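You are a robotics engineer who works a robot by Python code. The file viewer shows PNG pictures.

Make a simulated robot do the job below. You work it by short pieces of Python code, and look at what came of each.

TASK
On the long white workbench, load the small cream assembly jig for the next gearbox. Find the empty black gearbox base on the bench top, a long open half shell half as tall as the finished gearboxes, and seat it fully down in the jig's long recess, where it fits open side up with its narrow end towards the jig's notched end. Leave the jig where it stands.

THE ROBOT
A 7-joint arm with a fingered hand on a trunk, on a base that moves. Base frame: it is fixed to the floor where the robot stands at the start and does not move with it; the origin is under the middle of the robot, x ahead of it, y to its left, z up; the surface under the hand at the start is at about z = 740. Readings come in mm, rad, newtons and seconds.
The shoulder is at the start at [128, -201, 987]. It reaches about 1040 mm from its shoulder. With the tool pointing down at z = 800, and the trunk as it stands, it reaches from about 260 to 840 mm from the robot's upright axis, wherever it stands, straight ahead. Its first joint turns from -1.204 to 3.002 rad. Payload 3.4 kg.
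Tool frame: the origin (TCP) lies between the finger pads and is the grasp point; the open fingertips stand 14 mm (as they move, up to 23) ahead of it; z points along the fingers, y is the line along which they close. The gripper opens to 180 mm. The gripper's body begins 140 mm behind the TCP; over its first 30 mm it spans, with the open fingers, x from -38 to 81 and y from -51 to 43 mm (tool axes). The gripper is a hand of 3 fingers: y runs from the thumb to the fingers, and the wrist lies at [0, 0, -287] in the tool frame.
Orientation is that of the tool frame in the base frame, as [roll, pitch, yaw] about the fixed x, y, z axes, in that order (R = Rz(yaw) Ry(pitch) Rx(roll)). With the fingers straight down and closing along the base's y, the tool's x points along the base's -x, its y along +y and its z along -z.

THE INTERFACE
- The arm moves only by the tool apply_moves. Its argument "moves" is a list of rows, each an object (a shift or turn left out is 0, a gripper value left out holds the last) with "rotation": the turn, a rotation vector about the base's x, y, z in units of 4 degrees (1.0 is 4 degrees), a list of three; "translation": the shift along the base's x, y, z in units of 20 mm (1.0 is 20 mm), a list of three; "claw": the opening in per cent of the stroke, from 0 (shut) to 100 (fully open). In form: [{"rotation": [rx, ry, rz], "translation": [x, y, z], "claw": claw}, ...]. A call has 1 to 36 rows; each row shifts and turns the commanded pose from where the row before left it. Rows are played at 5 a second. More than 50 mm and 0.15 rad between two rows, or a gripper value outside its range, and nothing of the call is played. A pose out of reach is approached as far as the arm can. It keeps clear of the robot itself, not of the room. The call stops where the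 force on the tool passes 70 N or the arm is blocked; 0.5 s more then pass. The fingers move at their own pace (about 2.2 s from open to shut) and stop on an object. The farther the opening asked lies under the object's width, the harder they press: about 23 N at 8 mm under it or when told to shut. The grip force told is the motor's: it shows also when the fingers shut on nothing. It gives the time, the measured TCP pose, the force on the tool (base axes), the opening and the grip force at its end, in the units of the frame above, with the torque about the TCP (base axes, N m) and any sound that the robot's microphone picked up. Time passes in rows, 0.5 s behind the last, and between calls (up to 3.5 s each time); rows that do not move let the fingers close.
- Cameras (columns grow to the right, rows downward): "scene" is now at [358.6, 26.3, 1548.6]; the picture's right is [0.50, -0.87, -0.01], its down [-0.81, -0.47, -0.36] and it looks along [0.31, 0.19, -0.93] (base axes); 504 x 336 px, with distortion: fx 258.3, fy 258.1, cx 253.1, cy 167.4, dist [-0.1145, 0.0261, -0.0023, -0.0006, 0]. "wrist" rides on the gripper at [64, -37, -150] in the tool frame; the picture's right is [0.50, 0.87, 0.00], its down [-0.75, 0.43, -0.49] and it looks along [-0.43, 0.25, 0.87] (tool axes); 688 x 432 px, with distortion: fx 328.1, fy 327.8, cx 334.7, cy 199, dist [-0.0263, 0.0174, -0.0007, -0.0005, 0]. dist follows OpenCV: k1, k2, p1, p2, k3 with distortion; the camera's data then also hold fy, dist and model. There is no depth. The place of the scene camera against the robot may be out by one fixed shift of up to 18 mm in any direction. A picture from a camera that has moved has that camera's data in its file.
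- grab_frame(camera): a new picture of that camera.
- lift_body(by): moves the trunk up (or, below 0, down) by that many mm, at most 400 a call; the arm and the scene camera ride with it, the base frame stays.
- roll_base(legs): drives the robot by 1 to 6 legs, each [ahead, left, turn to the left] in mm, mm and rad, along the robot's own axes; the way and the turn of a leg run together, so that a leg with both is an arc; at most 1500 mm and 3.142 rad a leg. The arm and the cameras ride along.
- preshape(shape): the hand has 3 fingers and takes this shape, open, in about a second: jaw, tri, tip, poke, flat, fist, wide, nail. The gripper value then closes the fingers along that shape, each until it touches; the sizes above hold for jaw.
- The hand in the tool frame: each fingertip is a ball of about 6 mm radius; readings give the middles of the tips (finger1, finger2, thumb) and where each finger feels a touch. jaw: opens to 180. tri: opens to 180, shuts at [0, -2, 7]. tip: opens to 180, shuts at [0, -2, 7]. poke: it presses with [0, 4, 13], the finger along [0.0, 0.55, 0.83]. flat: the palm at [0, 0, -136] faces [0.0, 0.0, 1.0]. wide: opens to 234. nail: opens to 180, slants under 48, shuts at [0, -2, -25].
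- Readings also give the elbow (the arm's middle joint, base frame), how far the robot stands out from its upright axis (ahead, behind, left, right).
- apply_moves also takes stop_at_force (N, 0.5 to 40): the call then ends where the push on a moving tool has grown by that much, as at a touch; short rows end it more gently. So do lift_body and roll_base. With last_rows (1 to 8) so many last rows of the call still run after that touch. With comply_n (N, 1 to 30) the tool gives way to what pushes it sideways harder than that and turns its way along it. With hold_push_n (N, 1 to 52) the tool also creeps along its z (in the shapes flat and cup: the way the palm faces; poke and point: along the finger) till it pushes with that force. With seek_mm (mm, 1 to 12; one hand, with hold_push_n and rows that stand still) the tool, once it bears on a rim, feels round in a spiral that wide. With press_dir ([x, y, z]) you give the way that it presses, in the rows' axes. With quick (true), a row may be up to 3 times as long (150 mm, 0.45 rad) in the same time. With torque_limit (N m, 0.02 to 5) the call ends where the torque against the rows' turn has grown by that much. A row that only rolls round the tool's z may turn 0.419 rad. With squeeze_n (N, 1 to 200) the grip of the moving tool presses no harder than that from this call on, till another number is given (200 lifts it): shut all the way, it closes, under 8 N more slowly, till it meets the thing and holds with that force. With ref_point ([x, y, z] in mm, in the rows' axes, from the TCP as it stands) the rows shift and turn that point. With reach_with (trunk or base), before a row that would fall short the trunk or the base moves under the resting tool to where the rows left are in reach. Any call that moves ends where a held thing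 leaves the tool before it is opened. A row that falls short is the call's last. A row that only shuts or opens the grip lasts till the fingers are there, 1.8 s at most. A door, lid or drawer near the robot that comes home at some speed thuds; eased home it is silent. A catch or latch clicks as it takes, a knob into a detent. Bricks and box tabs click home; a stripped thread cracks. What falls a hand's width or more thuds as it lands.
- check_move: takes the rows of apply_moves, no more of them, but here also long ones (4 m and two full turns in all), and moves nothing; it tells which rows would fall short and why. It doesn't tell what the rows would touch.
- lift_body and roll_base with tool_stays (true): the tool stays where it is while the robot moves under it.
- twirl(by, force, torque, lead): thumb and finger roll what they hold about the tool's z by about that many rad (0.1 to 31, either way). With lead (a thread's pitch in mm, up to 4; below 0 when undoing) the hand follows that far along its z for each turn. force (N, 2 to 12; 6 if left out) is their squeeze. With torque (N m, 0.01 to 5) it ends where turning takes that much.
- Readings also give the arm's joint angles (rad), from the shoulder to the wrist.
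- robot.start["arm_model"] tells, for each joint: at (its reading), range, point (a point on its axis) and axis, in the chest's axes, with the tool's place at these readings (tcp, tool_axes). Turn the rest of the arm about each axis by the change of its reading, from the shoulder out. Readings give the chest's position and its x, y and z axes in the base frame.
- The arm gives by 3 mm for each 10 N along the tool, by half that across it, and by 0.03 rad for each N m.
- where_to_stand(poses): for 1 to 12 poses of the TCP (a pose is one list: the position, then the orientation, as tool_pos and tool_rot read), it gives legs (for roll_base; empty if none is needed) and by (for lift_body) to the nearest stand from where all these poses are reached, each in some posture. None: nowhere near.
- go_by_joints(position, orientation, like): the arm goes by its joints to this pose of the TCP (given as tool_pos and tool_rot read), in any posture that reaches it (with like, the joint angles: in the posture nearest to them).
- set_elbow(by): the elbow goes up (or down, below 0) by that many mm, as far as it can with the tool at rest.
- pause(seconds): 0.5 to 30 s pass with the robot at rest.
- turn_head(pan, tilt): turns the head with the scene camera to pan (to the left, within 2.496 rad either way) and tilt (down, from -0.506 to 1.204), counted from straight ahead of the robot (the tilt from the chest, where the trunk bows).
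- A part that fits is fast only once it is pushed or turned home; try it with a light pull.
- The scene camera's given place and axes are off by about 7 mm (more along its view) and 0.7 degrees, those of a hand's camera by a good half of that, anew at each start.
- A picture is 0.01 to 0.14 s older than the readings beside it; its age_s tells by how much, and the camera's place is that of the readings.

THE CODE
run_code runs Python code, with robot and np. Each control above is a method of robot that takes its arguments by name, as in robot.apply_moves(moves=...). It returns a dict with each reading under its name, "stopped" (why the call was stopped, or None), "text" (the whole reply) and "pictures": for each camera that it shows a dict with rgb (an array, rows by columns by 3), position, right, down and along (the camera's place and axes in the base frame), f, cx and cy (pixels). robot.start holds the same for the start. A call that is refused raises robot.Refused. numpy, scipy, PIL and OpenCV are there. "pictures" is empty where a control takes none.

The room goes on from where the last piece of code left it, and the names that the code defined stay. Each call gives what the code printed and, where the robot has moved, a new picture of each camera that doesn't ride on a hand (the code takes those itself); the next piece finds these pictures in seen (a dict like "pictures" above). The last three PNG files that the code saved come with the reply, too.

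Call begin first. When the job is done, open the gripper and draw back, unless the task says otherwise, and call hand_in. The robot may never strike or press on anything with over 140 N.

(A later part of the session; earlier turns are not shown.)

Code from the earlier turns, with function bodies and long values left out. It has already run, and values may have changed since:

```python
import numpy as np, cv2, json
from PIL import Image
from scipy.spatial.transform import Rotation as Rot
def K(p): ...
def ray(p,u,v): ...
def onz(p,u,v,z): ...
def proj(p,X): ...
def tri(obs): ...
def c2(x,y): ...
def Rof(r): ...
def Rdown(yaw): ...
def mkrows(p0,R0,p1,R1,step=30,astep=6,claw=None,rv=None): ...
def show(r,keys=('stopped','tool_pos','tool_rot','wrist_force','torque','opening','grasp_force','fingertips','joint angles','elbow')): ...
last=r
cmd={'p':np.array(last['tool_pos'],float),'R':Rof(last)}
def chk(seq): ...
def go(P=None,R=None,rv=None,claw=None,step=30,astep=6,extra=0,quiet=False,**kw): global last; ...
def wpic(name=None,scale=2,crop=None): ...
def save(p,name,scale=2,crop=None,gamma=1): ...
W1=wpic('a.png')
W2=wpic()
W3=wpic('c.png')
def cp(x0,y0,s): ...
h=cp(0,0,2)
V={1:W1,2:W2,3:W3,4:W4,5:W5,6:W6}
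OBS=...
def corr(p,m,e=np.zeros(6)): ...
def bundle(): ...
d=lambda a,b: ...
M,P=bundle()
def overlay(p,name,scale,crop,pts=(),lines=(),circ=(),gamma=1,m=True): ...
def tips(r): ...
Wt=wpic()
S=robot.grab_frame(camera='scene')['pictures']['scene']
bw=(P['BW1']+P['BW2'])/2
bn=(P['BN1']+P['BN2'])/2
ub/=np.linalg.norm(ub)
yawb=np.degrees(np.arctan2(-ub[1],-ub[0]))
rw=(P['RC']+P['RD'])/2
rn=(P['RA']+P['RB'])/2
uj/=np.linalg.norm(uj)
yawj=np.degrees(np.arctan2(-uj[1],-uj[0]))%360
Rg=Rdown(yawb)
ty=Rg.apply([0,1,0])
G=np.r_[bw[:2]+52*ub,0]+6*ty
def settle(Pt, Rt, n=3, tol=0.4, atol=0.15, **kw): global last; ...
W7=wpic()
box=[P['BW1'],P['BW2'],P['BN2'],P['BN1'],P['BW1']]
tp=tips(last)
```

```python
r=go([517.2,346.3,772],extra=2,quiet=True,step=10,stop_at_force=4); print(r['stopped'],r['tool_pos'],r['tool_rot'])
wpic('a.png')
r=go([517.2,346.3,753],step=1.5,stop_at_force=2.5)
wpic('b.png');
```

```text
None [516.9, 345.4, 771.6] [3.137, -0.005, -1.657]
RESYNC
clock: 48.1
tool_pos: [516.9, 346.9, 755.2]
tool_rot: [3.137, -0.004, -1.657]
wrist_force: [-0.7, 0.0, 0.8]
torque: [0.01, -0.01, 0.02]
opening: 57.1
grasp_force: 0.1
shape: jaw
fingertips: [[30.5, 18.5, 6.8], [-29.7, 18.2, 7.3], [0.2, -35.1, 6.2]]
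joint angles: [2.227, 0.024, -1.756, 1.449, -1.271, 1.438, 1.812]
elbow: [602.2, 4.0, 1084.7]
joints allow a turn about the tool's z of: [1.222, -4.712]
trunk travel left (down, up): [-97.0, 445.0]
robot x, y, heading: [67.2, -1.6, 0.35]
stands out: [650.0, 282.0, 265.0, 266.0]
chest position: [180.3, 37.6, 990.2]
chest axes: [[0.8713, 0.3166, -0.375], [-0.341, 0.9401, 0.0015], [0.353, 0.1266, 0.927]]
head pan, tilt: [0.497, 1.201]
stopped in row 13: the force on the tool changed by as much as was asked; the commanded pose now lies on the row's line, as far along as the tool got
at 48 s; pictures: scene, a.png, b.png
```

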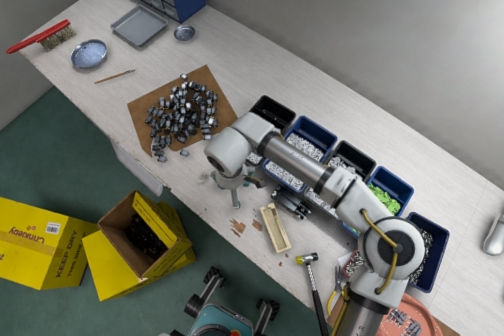

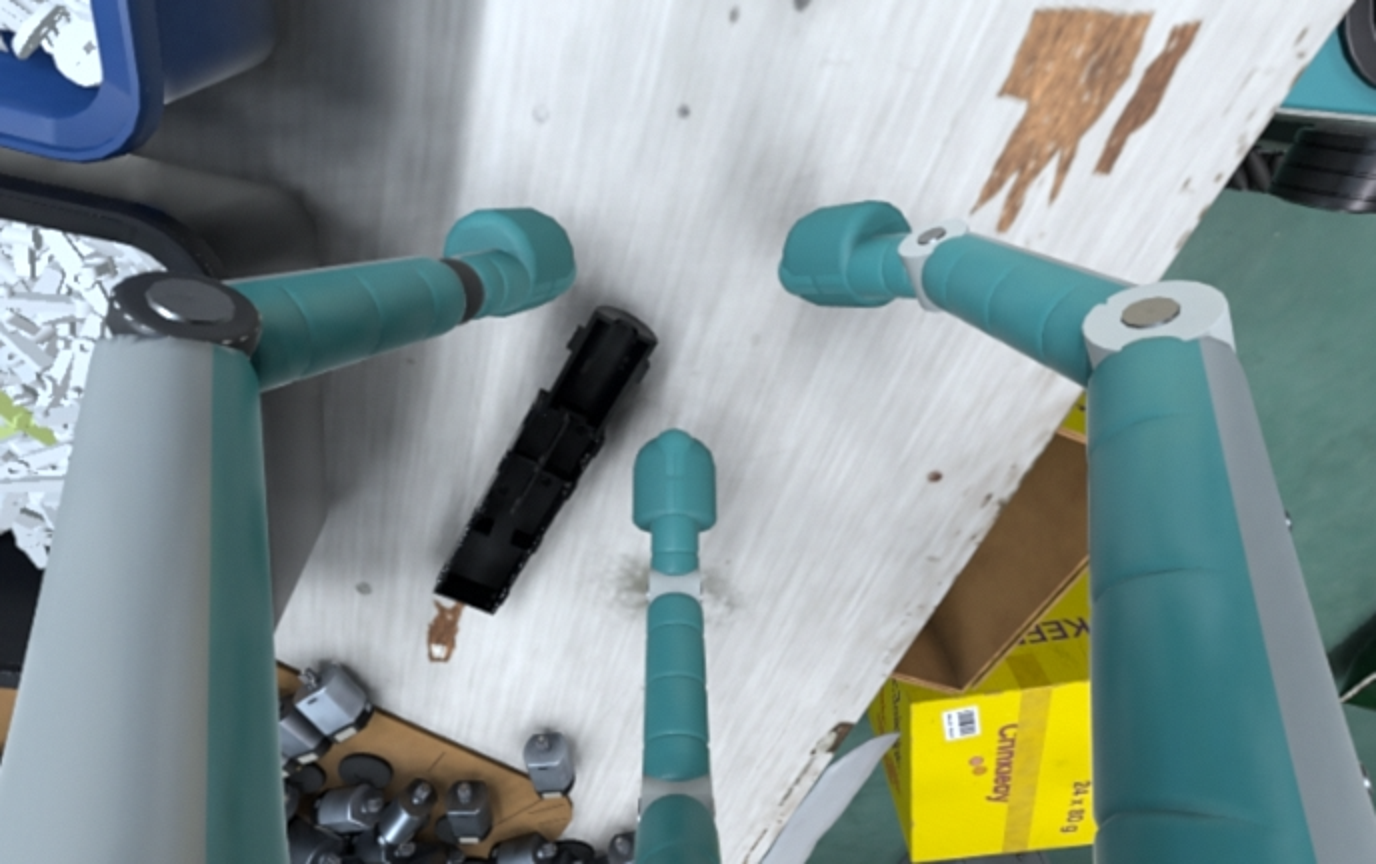

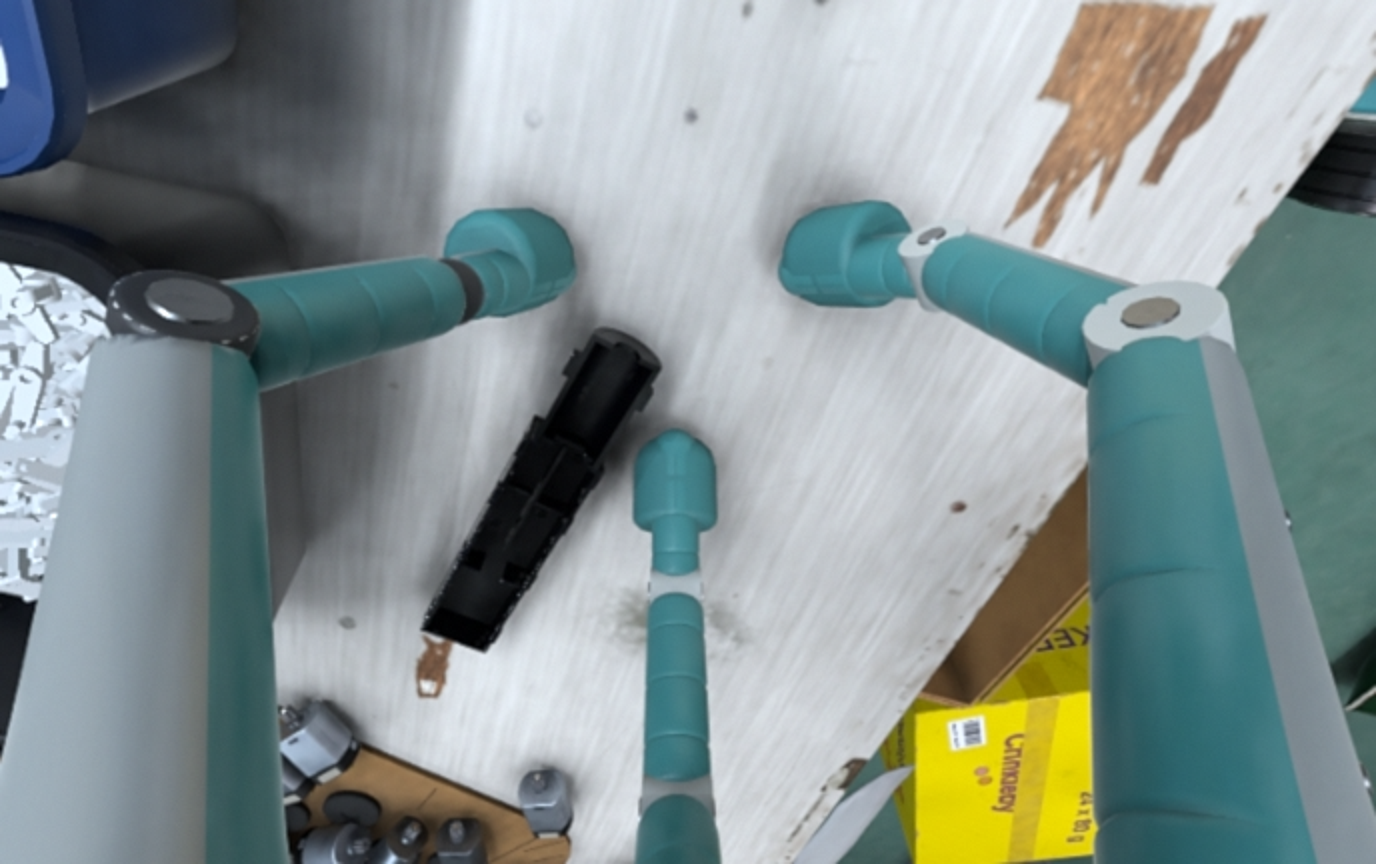

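```python
W8=wpic()
r=go([517,346,800],extra=2,quiet=True,step=10); print(r['stopped'],r['tool_pos'],r['tool_rot'])
r=go([525,375,805],extra=3,quiet=True,step=15); print(r['stopped'],r['tool_pos'],r['tool_rot'])
W9=wpic(); save(W9,'a.png',2,gamma=.6); save(W9,'b.png',5,crop=(200,50,420,290),gamma=.5)
save(W8,'c.png',5,crop=(190,140,370,350),gamma=.5)
```

```text
None [518.0, 345.8, 798.6] [3.137, -0.004, -1.657]
None [526.9, 375.8, 805.3] [3.137, -0.005, -1.657]
at 51 s; pictures: scene, a.png, b.png, c.png
```

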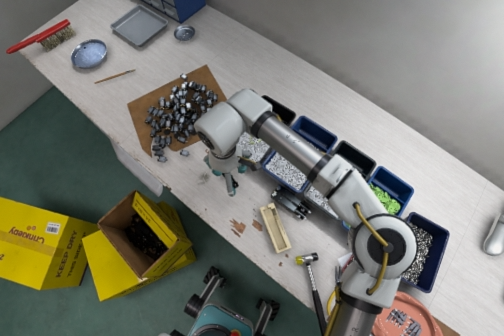

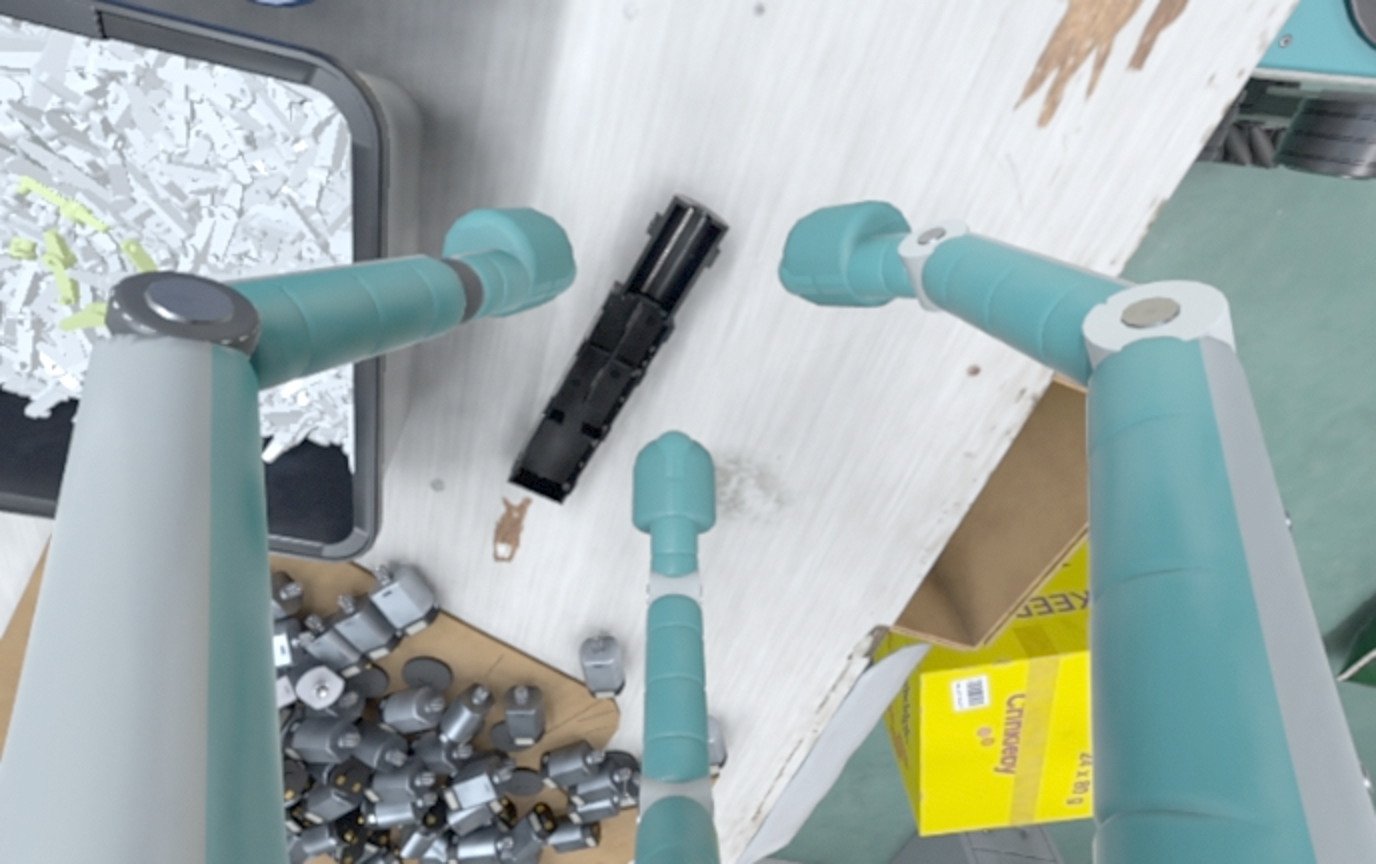

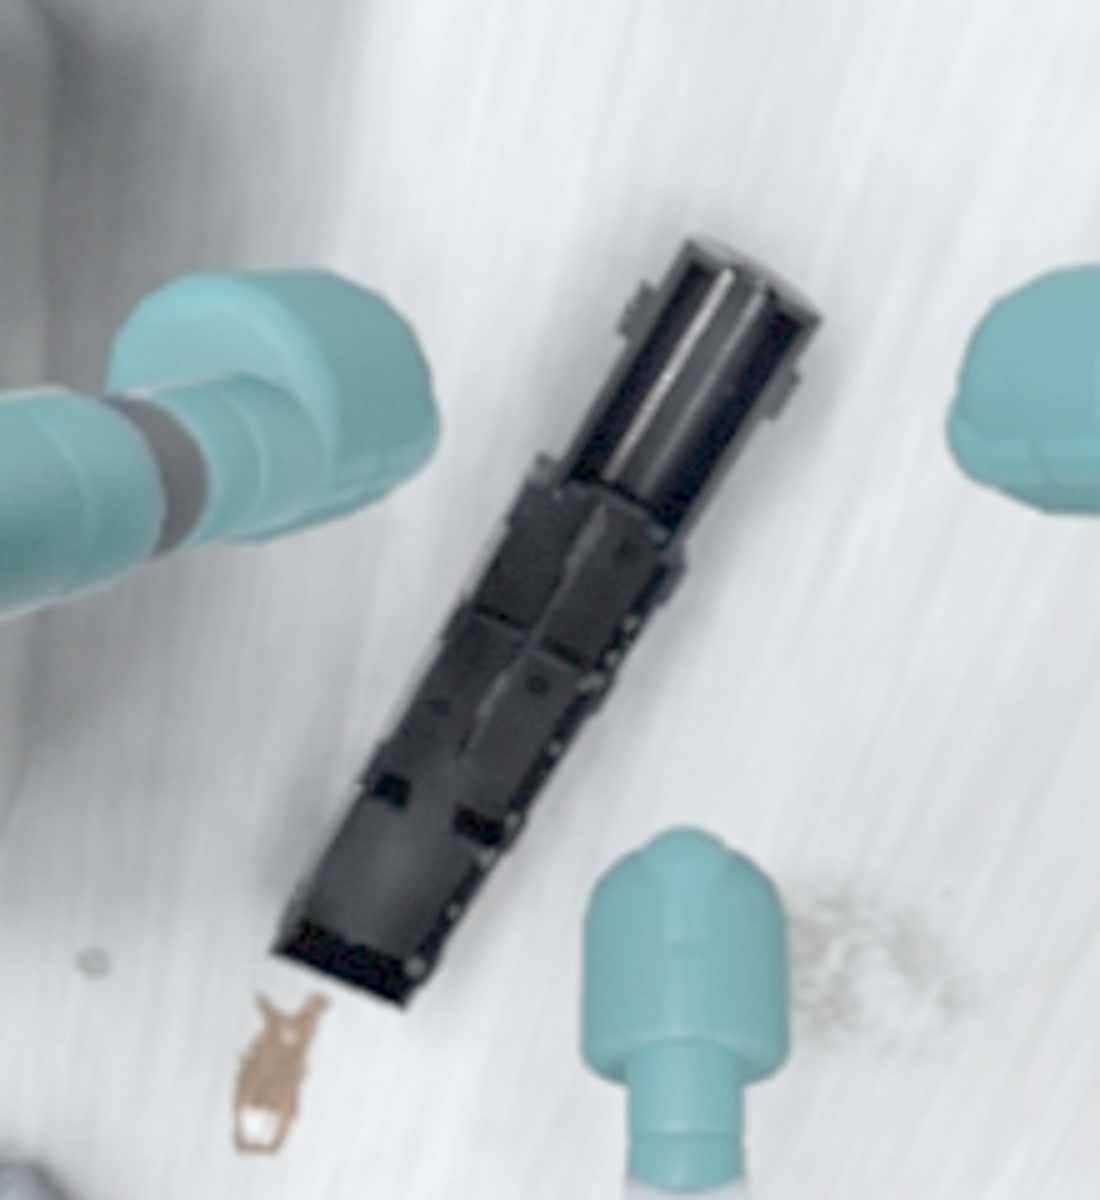

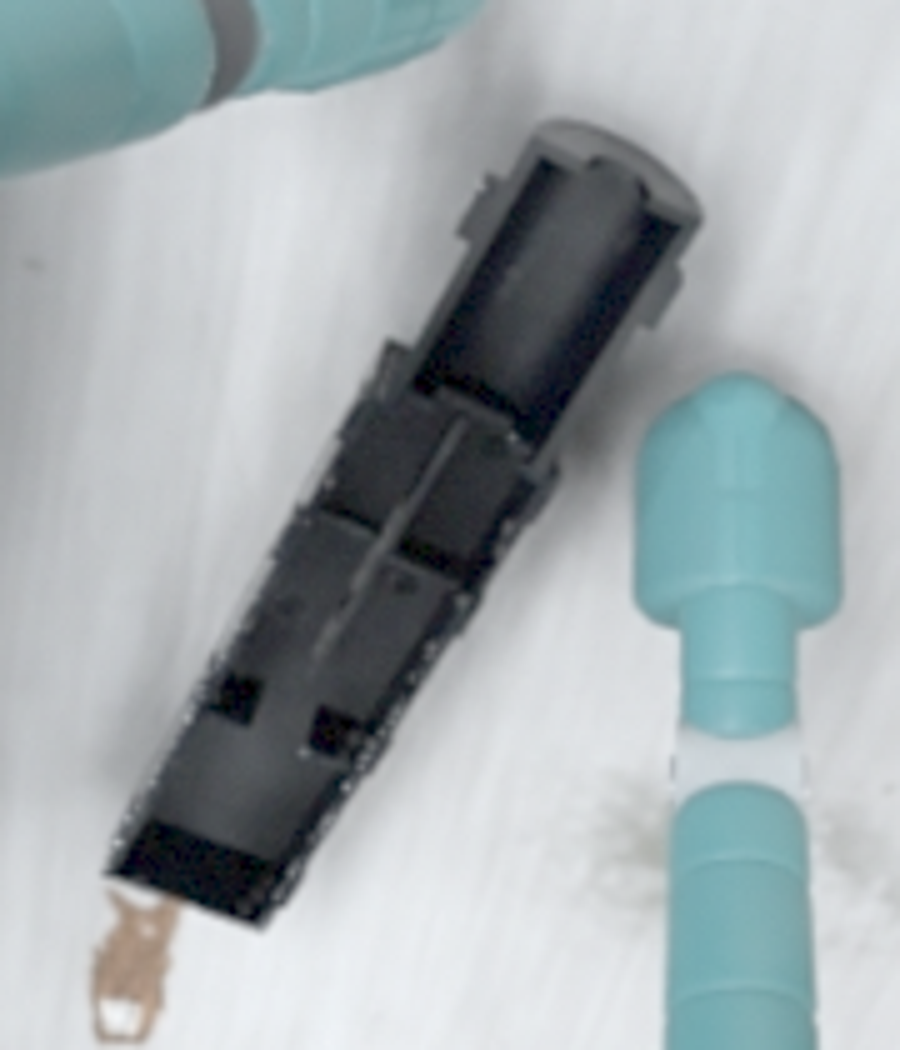

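```python
f9=cp(200,50,5);f8=cp(190,140,5)
C8,C9=corr(W8,M),corr(W9,M)
N={'BW1':((271,952),(104,876)),'BW2':((405,1011),(265,932)),'BN1':((691,238),(534,135)),'BN2':((823,318),(703,222))}
Q={}
for n,(a,b) in N.items():
    X,e=tri([(C9,*f9(*a)),(C8,*f8(*b))]); Q[n]=onz(C9,*f9(*a),758.2); print(n,X.round(1),e,Q[n].round(1),onz(C8,*f8(*b),758.2).round(1))
for x,y in [(385,150),(386,250),(384,400),(380,520)]: print('rim',onz(C9,*h(x,y),797).round(),onz(C9,*h(x,y),803).round())
print(tri([(C9,*h(358,552)),(corr(W2,M),*h(488,718)),(corr(W1,M),*h(543,704))]))
print('M4',onz(C9,*h(759,9),744).round(1),'M7',onz(C9,*h(974,370),744).round(1),P['M4'],P['M7'])
```

```text
BW1 [549.7 471.9 758.8] [array([0.7, 0.4]), array([-0.9, -0.4])] [550.3 472.2 758.2] [549.1 472.8 758.2]
BW2 [527.5 474.8 757.9] [array([0.8, 0.4]), array([-0.9, -0.4])] [528.3 474.4 758.2] [526.9 474.5 758.2]
BN1 [536.9 351.8 757.2] [array([0.5, 0.3]), array([-0.6, -0.4])] [537.3 351.6 758.2] [536.6 351.4 758.2]
BN2 [518.  353.7 757.1] [array([0.9, 0.4]), array([-1.1, -0.5])] [518.8 353.5 758.2] [517.6 353.2 758.2]
rim [607. 363. 797.] [605. 361. 803.]
rim [601. 386. 797.] [599. 383. 803.]
rim [592. 429. 797.] [591. 425. 803.]
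rim [584. 472. 797.] [583. 467. 803.]
(array([582.92306847, 467.27449128, 817.45891474]), [array([0.5, 1.5]), array([-1.2, -2.8]), array([0.4, 1.4])])
M4 [536.3 298.3 744. ] M7 [410.4 365.4 744. ] [536.98169005 299.34216576 744.27935912] [411.19260542 366.54752775 744.54822812]
at 51 s; pictures: none, as the robot has not moved
```

```python
def rimline(z):
    return [onz(C9,*h(x,y),z) for x,y in [(385,150),(386,250),(384,400),(381,520)]]
ims=[]
for i,(Wk,crop) in enumerate([(W2,(100,190,300,390)),(W1,(130,210,330,410)),(W3,(130,232,330,432))]):
    overlay(Wk,'t.png',4,crop,lines=[rimline(z) for z in (790,800,810,820)],gamma=.6); ims.append(np.array(Image.open('t.png')))
Image.fromarray(np.hstack(ims[:2])).save('a.png')
save(W9,'b.png',4,crop=(60,0,260,300),gamma=.6)
```

```text
at 51 s; pictures: t.png, a.png, b.png
```

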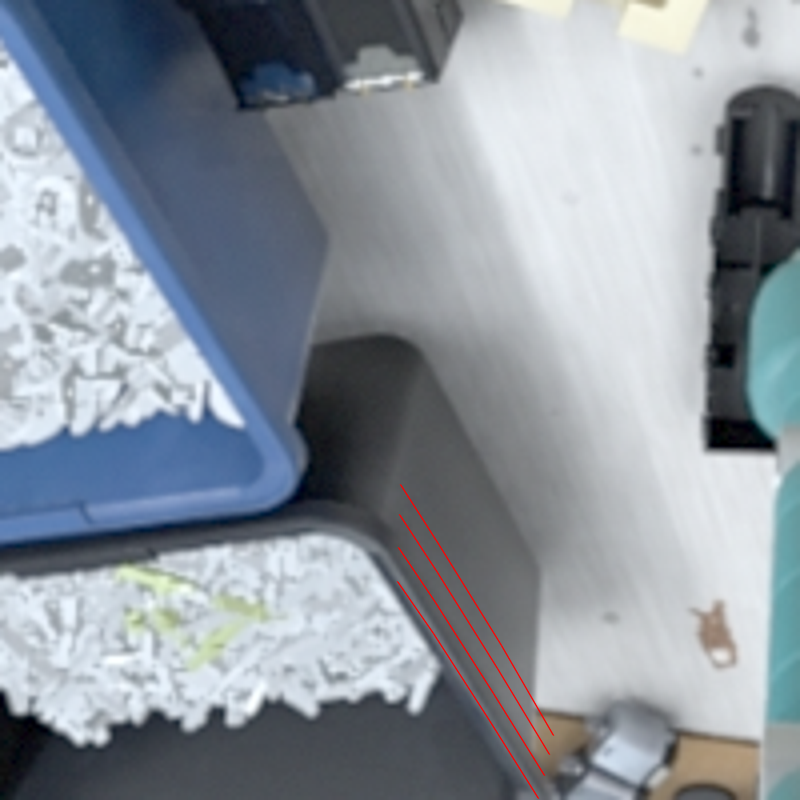

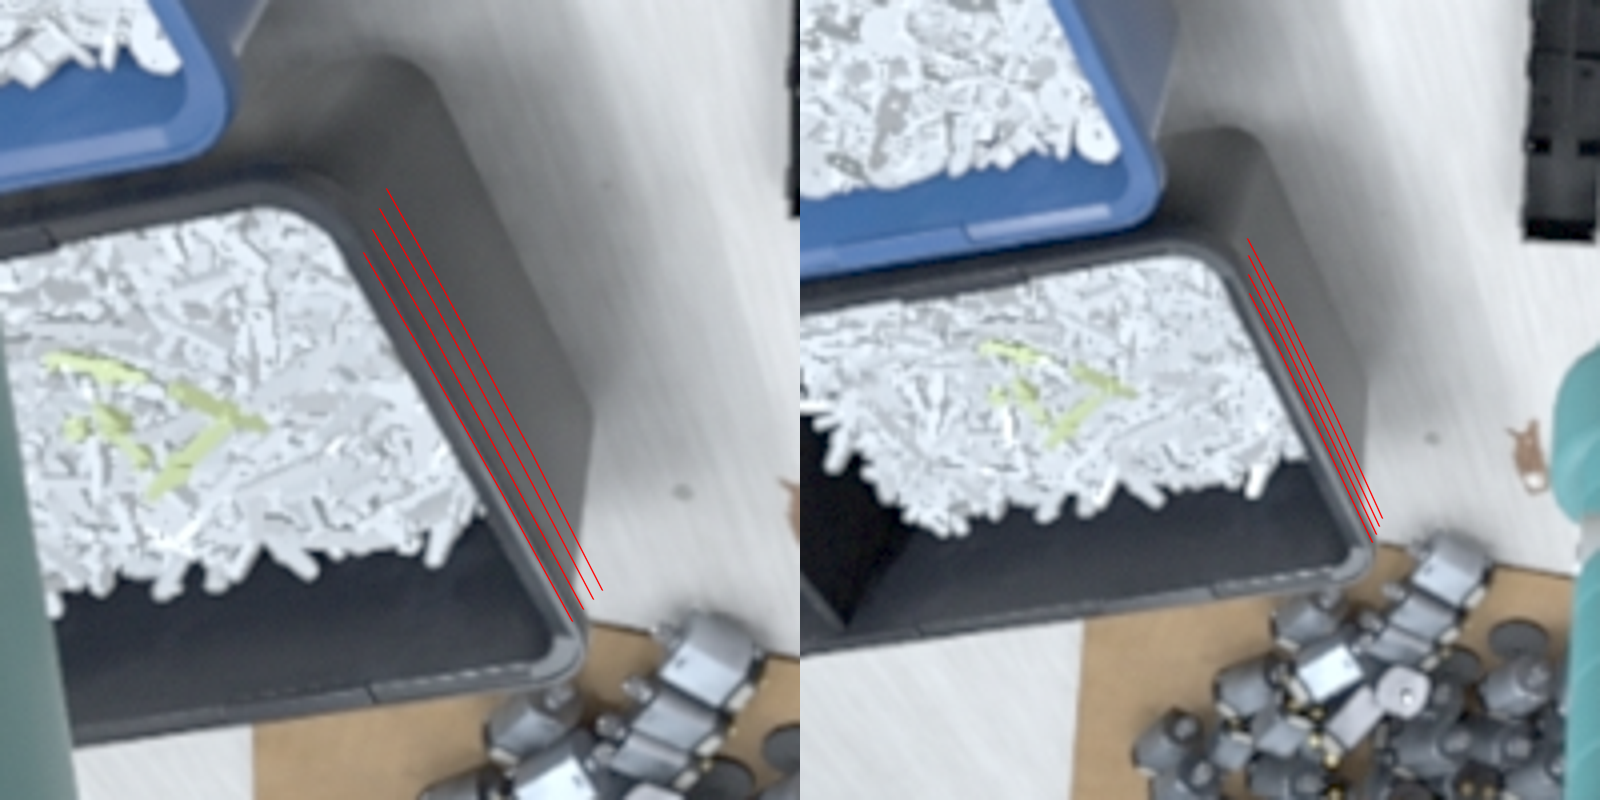

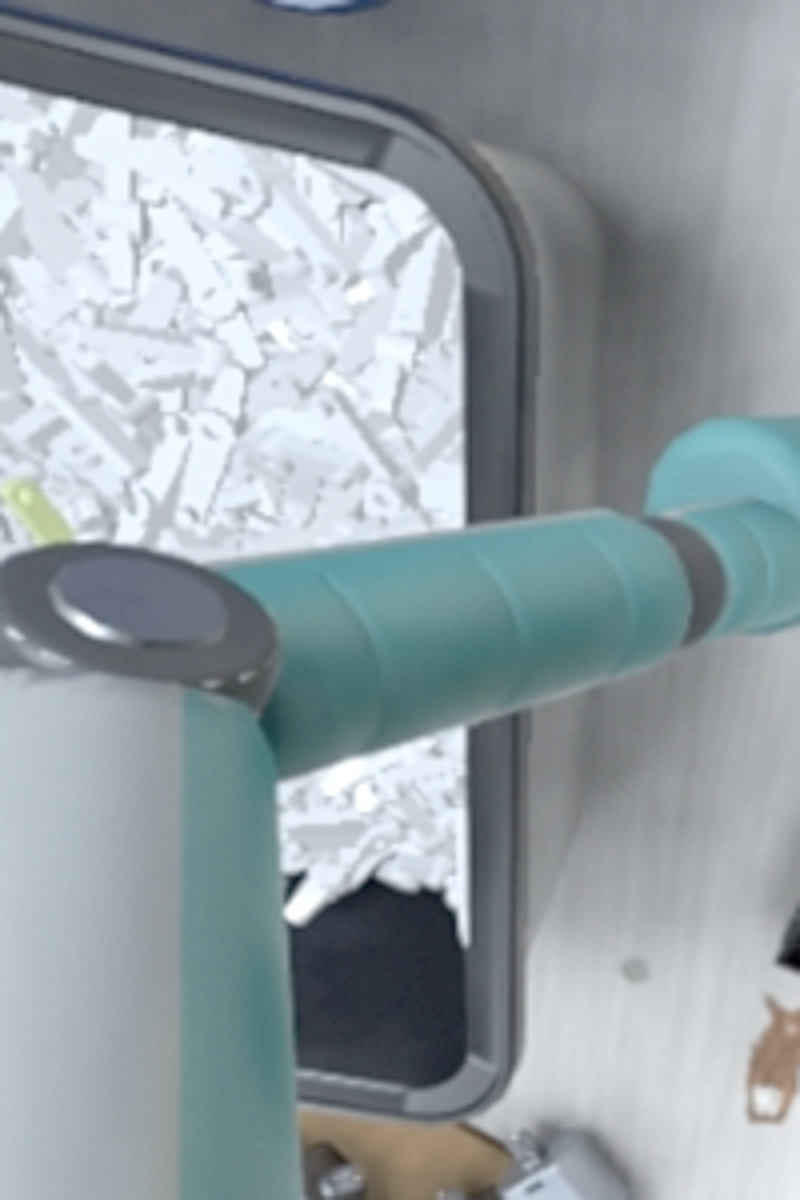

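```python
bw=np.array([538.6,473.4]);bn=np.array([527.6,352.5])
ub=(bn-bw)/np.linalg.norm(bn-bw); yawb=np.degrees(np.arctan2(-ub[1],-ub[0])); print(yawb)
Rg=Rdown(yawb); ty=Rg.apply([0,1,0])
Rl=Rot.from_rotvec(np.r_[ub,0]*5,degrees=True)*Rg; print(Rl.apply([0,0,-1]))
G=np.r_[bn-27*ub,0]+7.5*ty; print(G)
r=go([G[0],G[1],790],Rl,claw=28,extra=3,quiet=True,step=8,stop_at_force=3); print(r['stopped'],r['tool_pos'],r['tool_rot'],r['fingertips'])
W10=wpic()
tp=tips(last)
overlay(W10,'a.png',2,(0,0,688,432),lines=[rimline(815),[np.r_[bw,758],np.r_[bn,758]]],circ=[(t-[0,0,last['tool_pos'][2]-758.7-1.8],6) for t in tp],gamma=.6)
```

```text
84.80129815771326
[-0.08679722  0.00789718  0.9961947 ]
[522.57732205 380.06850932   0.        ]
None [522.9, 378.9, 788.4] [-3.054, 0.0, -1.654] [[27.4, 16.6, 6.6], [-27.1, 16.2, 7.2], [0.5, -32.4, 7.4]]
at 53 s; pictures: scene, a.png
```

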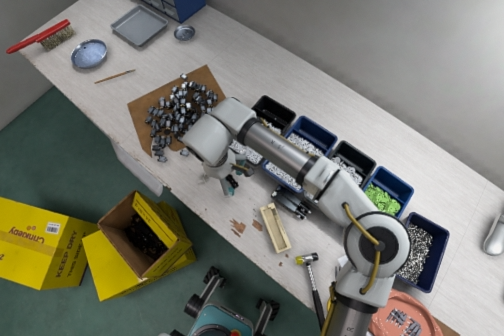

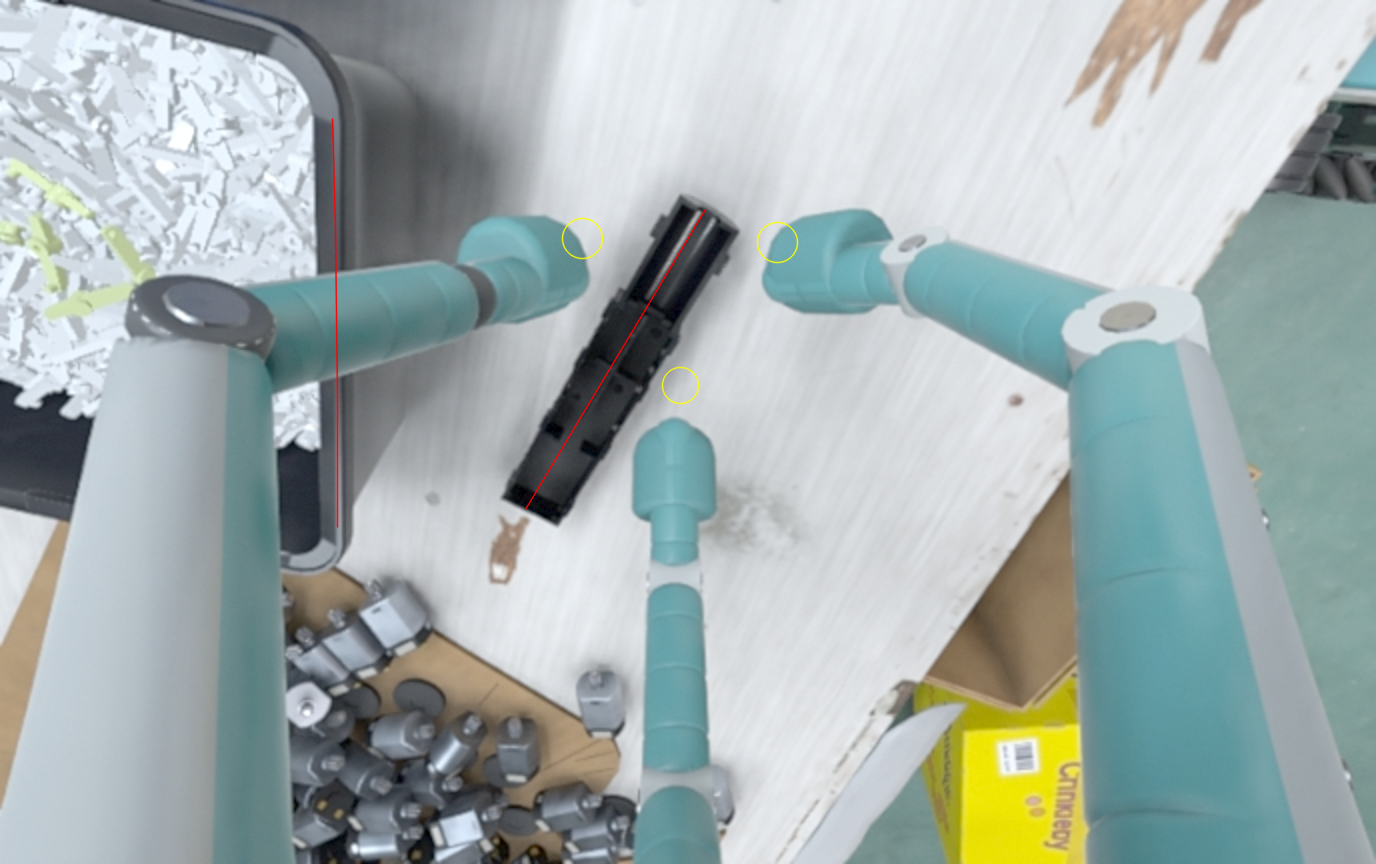

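```python
G2=G+[-0.8,3,0]
r=go([G2[0],G2[1],776],extra=2,quiet=True,step=4,stop_at_force=3); print(r['stopped'],r['tool_pos'])
wpic('a.png')
if not r['stopped']:
    r=go([G2[0],G2[1],760],extra=3,step=2,stop_at_force=2.5)
wpic('b.png');
```

```text
None [521.9, 383.5, 775.7]
clock: 56.4
tool_pos: [521.4, 382.4, 760.4]
tool_rot: [-3.053, 0.001, -1.657]
wrist_force: [0.2, 0.0, 0.6]
mean force: [0.03, -0.08, 0.13]
torque: [-0.01, 0.0, -0.02]
opening: 50.0
grasp_force: 0.0
shape: jaw
fingertips: [[27.4, 16.6, 6.6], [-27.1, 16.2, 7.2], [0.5, -32.4, 7.4]]
joint angles: [2.258, -0.093, -1.766, 1.342, -1.311, 1.454, 1.822]
elbow: [579.1, 41.2, 1093.3]
joints allow a turn about the tool's z of: [1.222, -4.712]
trunk travel left (down, up): [-97.0, 445.0]
robot x, y, heading: [67.2, -1.6, 0.35]
stands out: [642.0, 282.0, 286.0, 266.0]
chest position: [180.2, 38.2, 990.3]
chest axes: [[0.8714, 0.3164, -0.375], [-0.3409, 0.9401, 0.0009], [0.3528, 0.1271, 0.927]]
head pan, tilt: [0.497, 1.201]
at 56 s; pictures: scene, a.png, b.png
```

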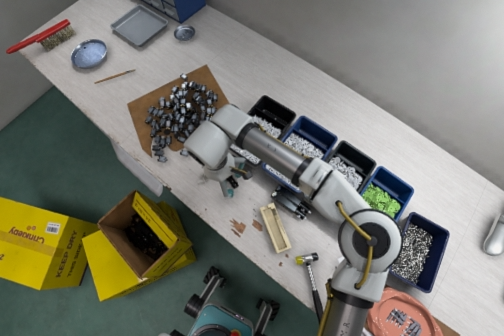

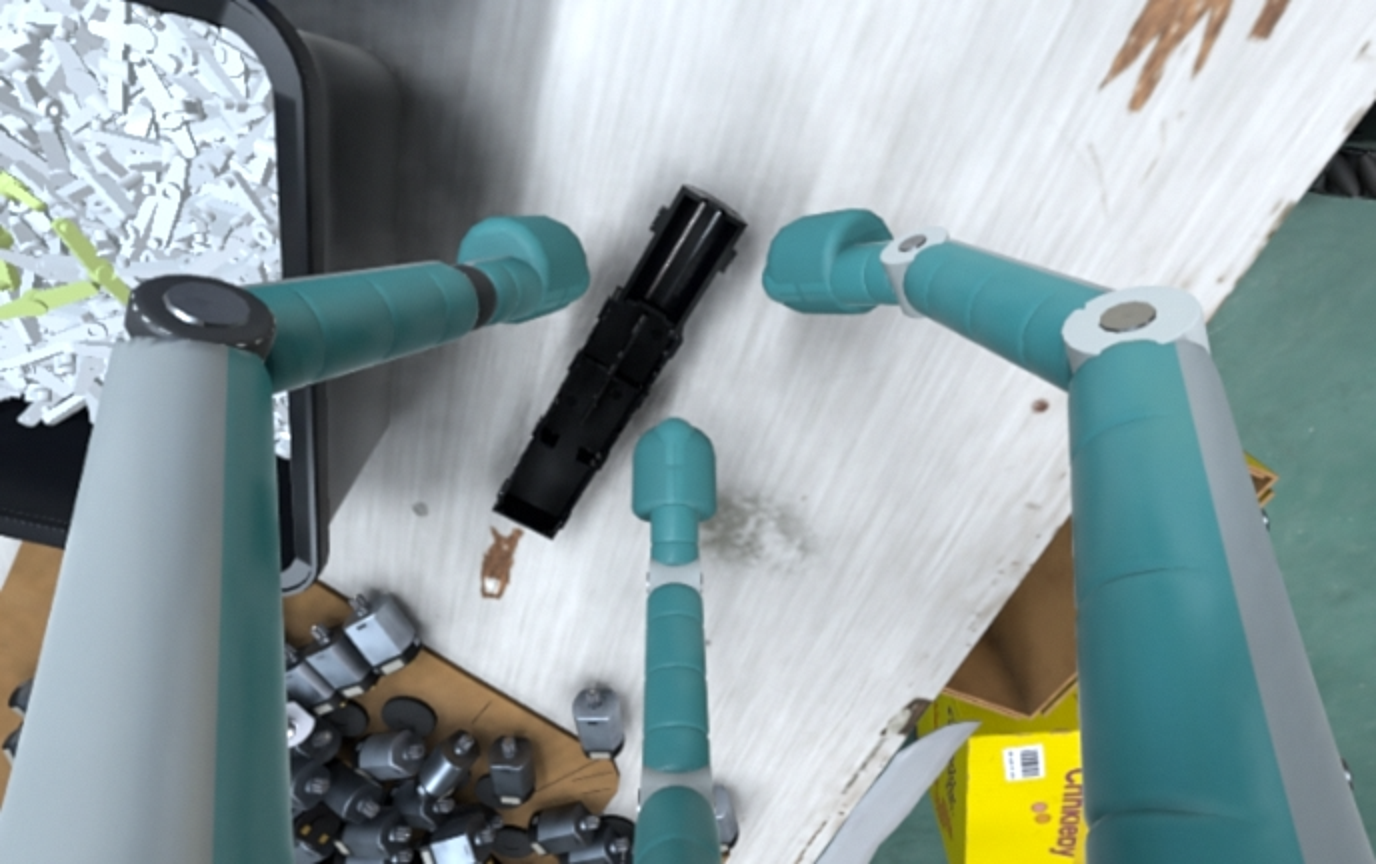

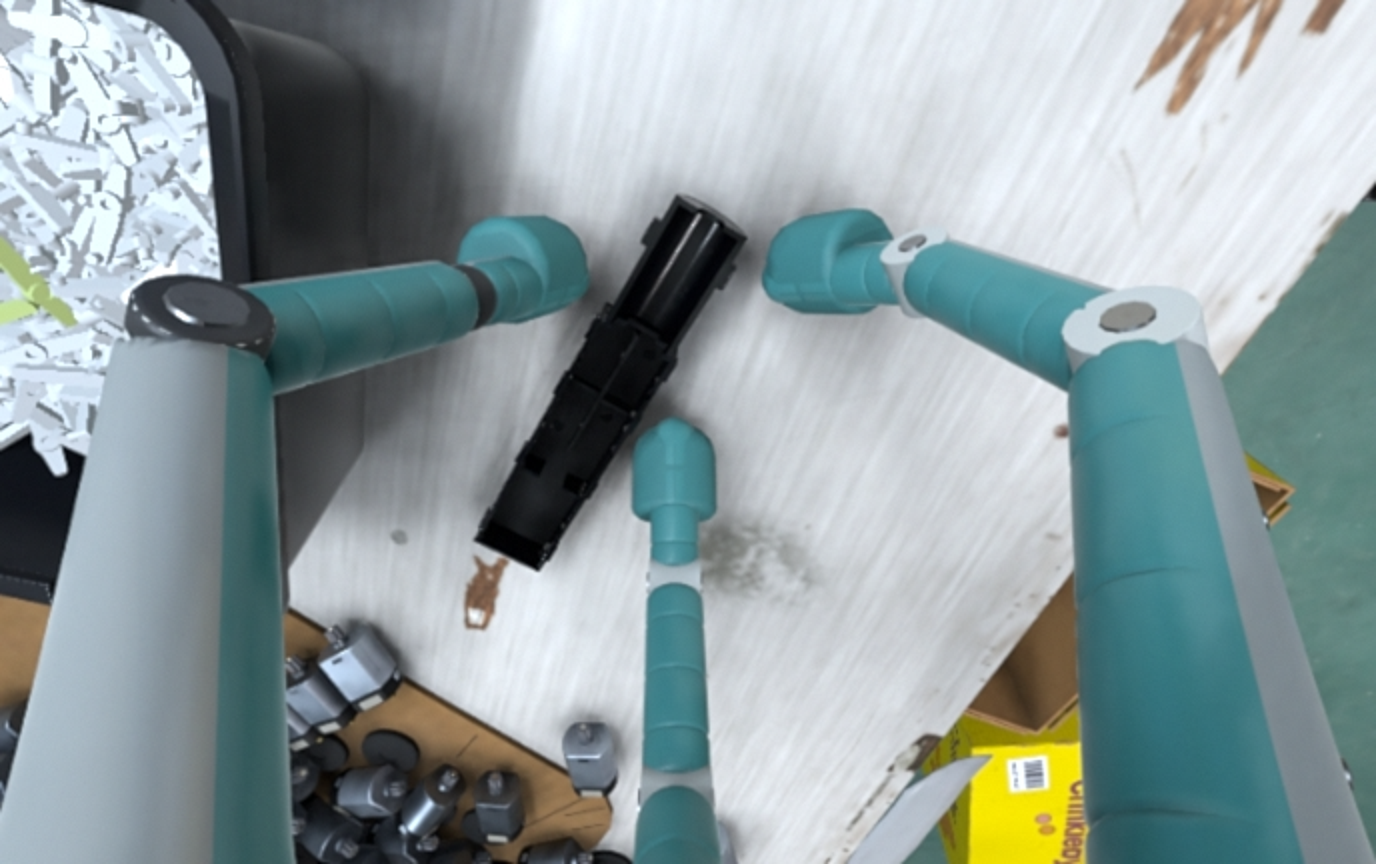

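```python
r=go(cmd['p']+[1.5,0.5,-1.5],extra=2,quiet=True,step=2,stop_at_force=2.5); print(r['stopped'],r['tool_pos'])
r=go(claw=0,extra=4,squeeze_n=5)
wpic('a.png');
```

```text
None [523.9, 383.8, 758.4]
clock: 59.7
tool_pos: [523.8, 383.8, 758.4]
tool_rot: [-3.053, 0.001, -1.657]
wrist_force: [0.3, -0.1, 0.5]
mean force: [0.26, -0.02, 0.0]
torque: [0.0, -0.02, -0.01]
opening: 23.0
grasp_force: 5.2
shape: jaw
fingertips: [[4.5, 5.7, 6.8], [-11.4, 8.5, 6.8], [1.0, -19.7, 7.3]]
touch: [[4.1, 2.0, 5.4], [-11.6, 3.5, 6.0], [0.4, -15.5, 5.4]]
joint angles: [2.255, -0.091, -1.77, 1.339, -1.312, 1.452, 1.819]
elbow: [579.8, 43.9, 1091.4]
joints allow a turn about the tool's z of: [1.222, -4.712]
trunk travel left (down, up): [-97.0, 445.0]
robot x, y, heading: [67.2, -1.6, 0.35]
stands out: [644.0, 282.0, 278.0, 266.0]
chest position: [180.2, 38.2, 990.3]
chest axes: [[0.8714, 0.3164, -0.3749], [-0.3409, 0.9401, 0.0009], [0.3528, 0.1271, 0.927]]
head pan, tilt: [0.497, 1.201]
at 60 s; pictures: scene, a.png
```

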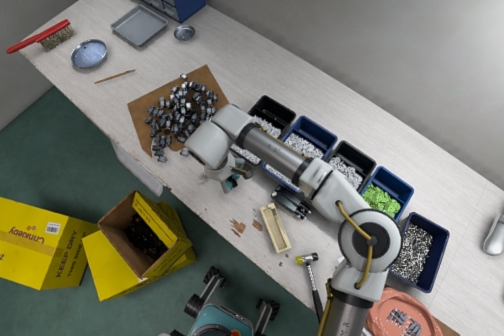

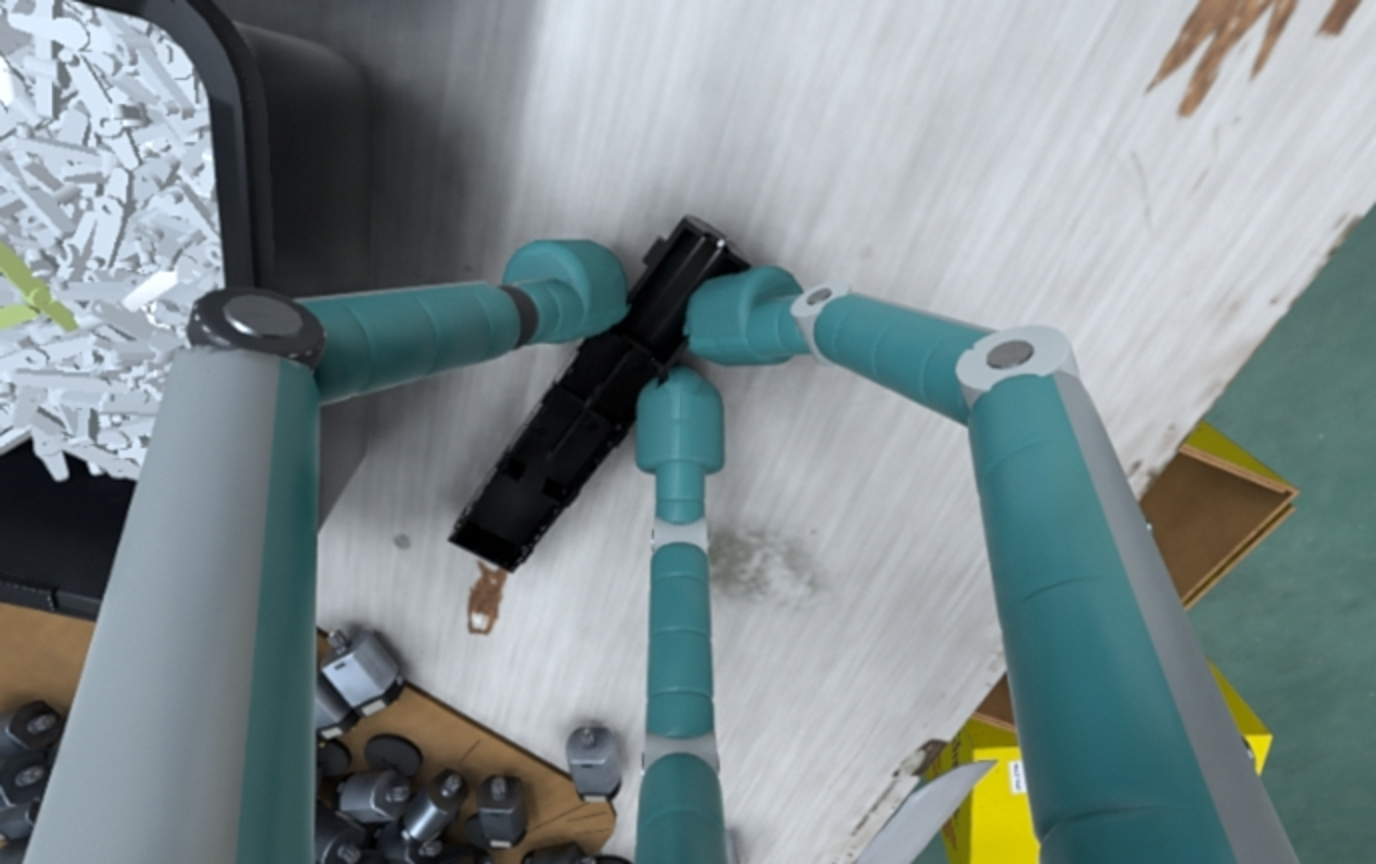

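```python
r=go(cmd['p']+[-28,-50,0.7],extra=2,quiet=True,step=5,stop_at_force=6); print(r['stopped'],r['tool_pos'],r['opening'],r['fingertips'])
wpic('a.png')
r=go(claw=20,extra=2,quiet=True)
r=go(claw=30,extra=3,quiet=True); print(r['opening'])
W11=wpic()
r=go(cmd['p']+[0,0,25],extra=0,quiet=True,step=6)
r=go([505,335,805],Rdown(82),extra=3,quiet=True,step=10); print(r['tool_pos'],r['tool_rot'])
W12=wpic(); save(W12,'b.png',5,crop=(200,50,420,290),gamma=.5); save(W11,'c.png',5,crop=(190,70,410,310),gamma=.5)
```

```text
None [498.2, 332.7, 759.3] 23.5 [[5.3, 5.4, 6.1], [-13.5, 7.9, 6.0], [0.0, -21.2, 6.9]]
53.6
[506.3, 334.6, 803.2] [-3.138, -0.002, -1.707]
at 69 s; pictures: scene, a.png, b.png, c.png
```

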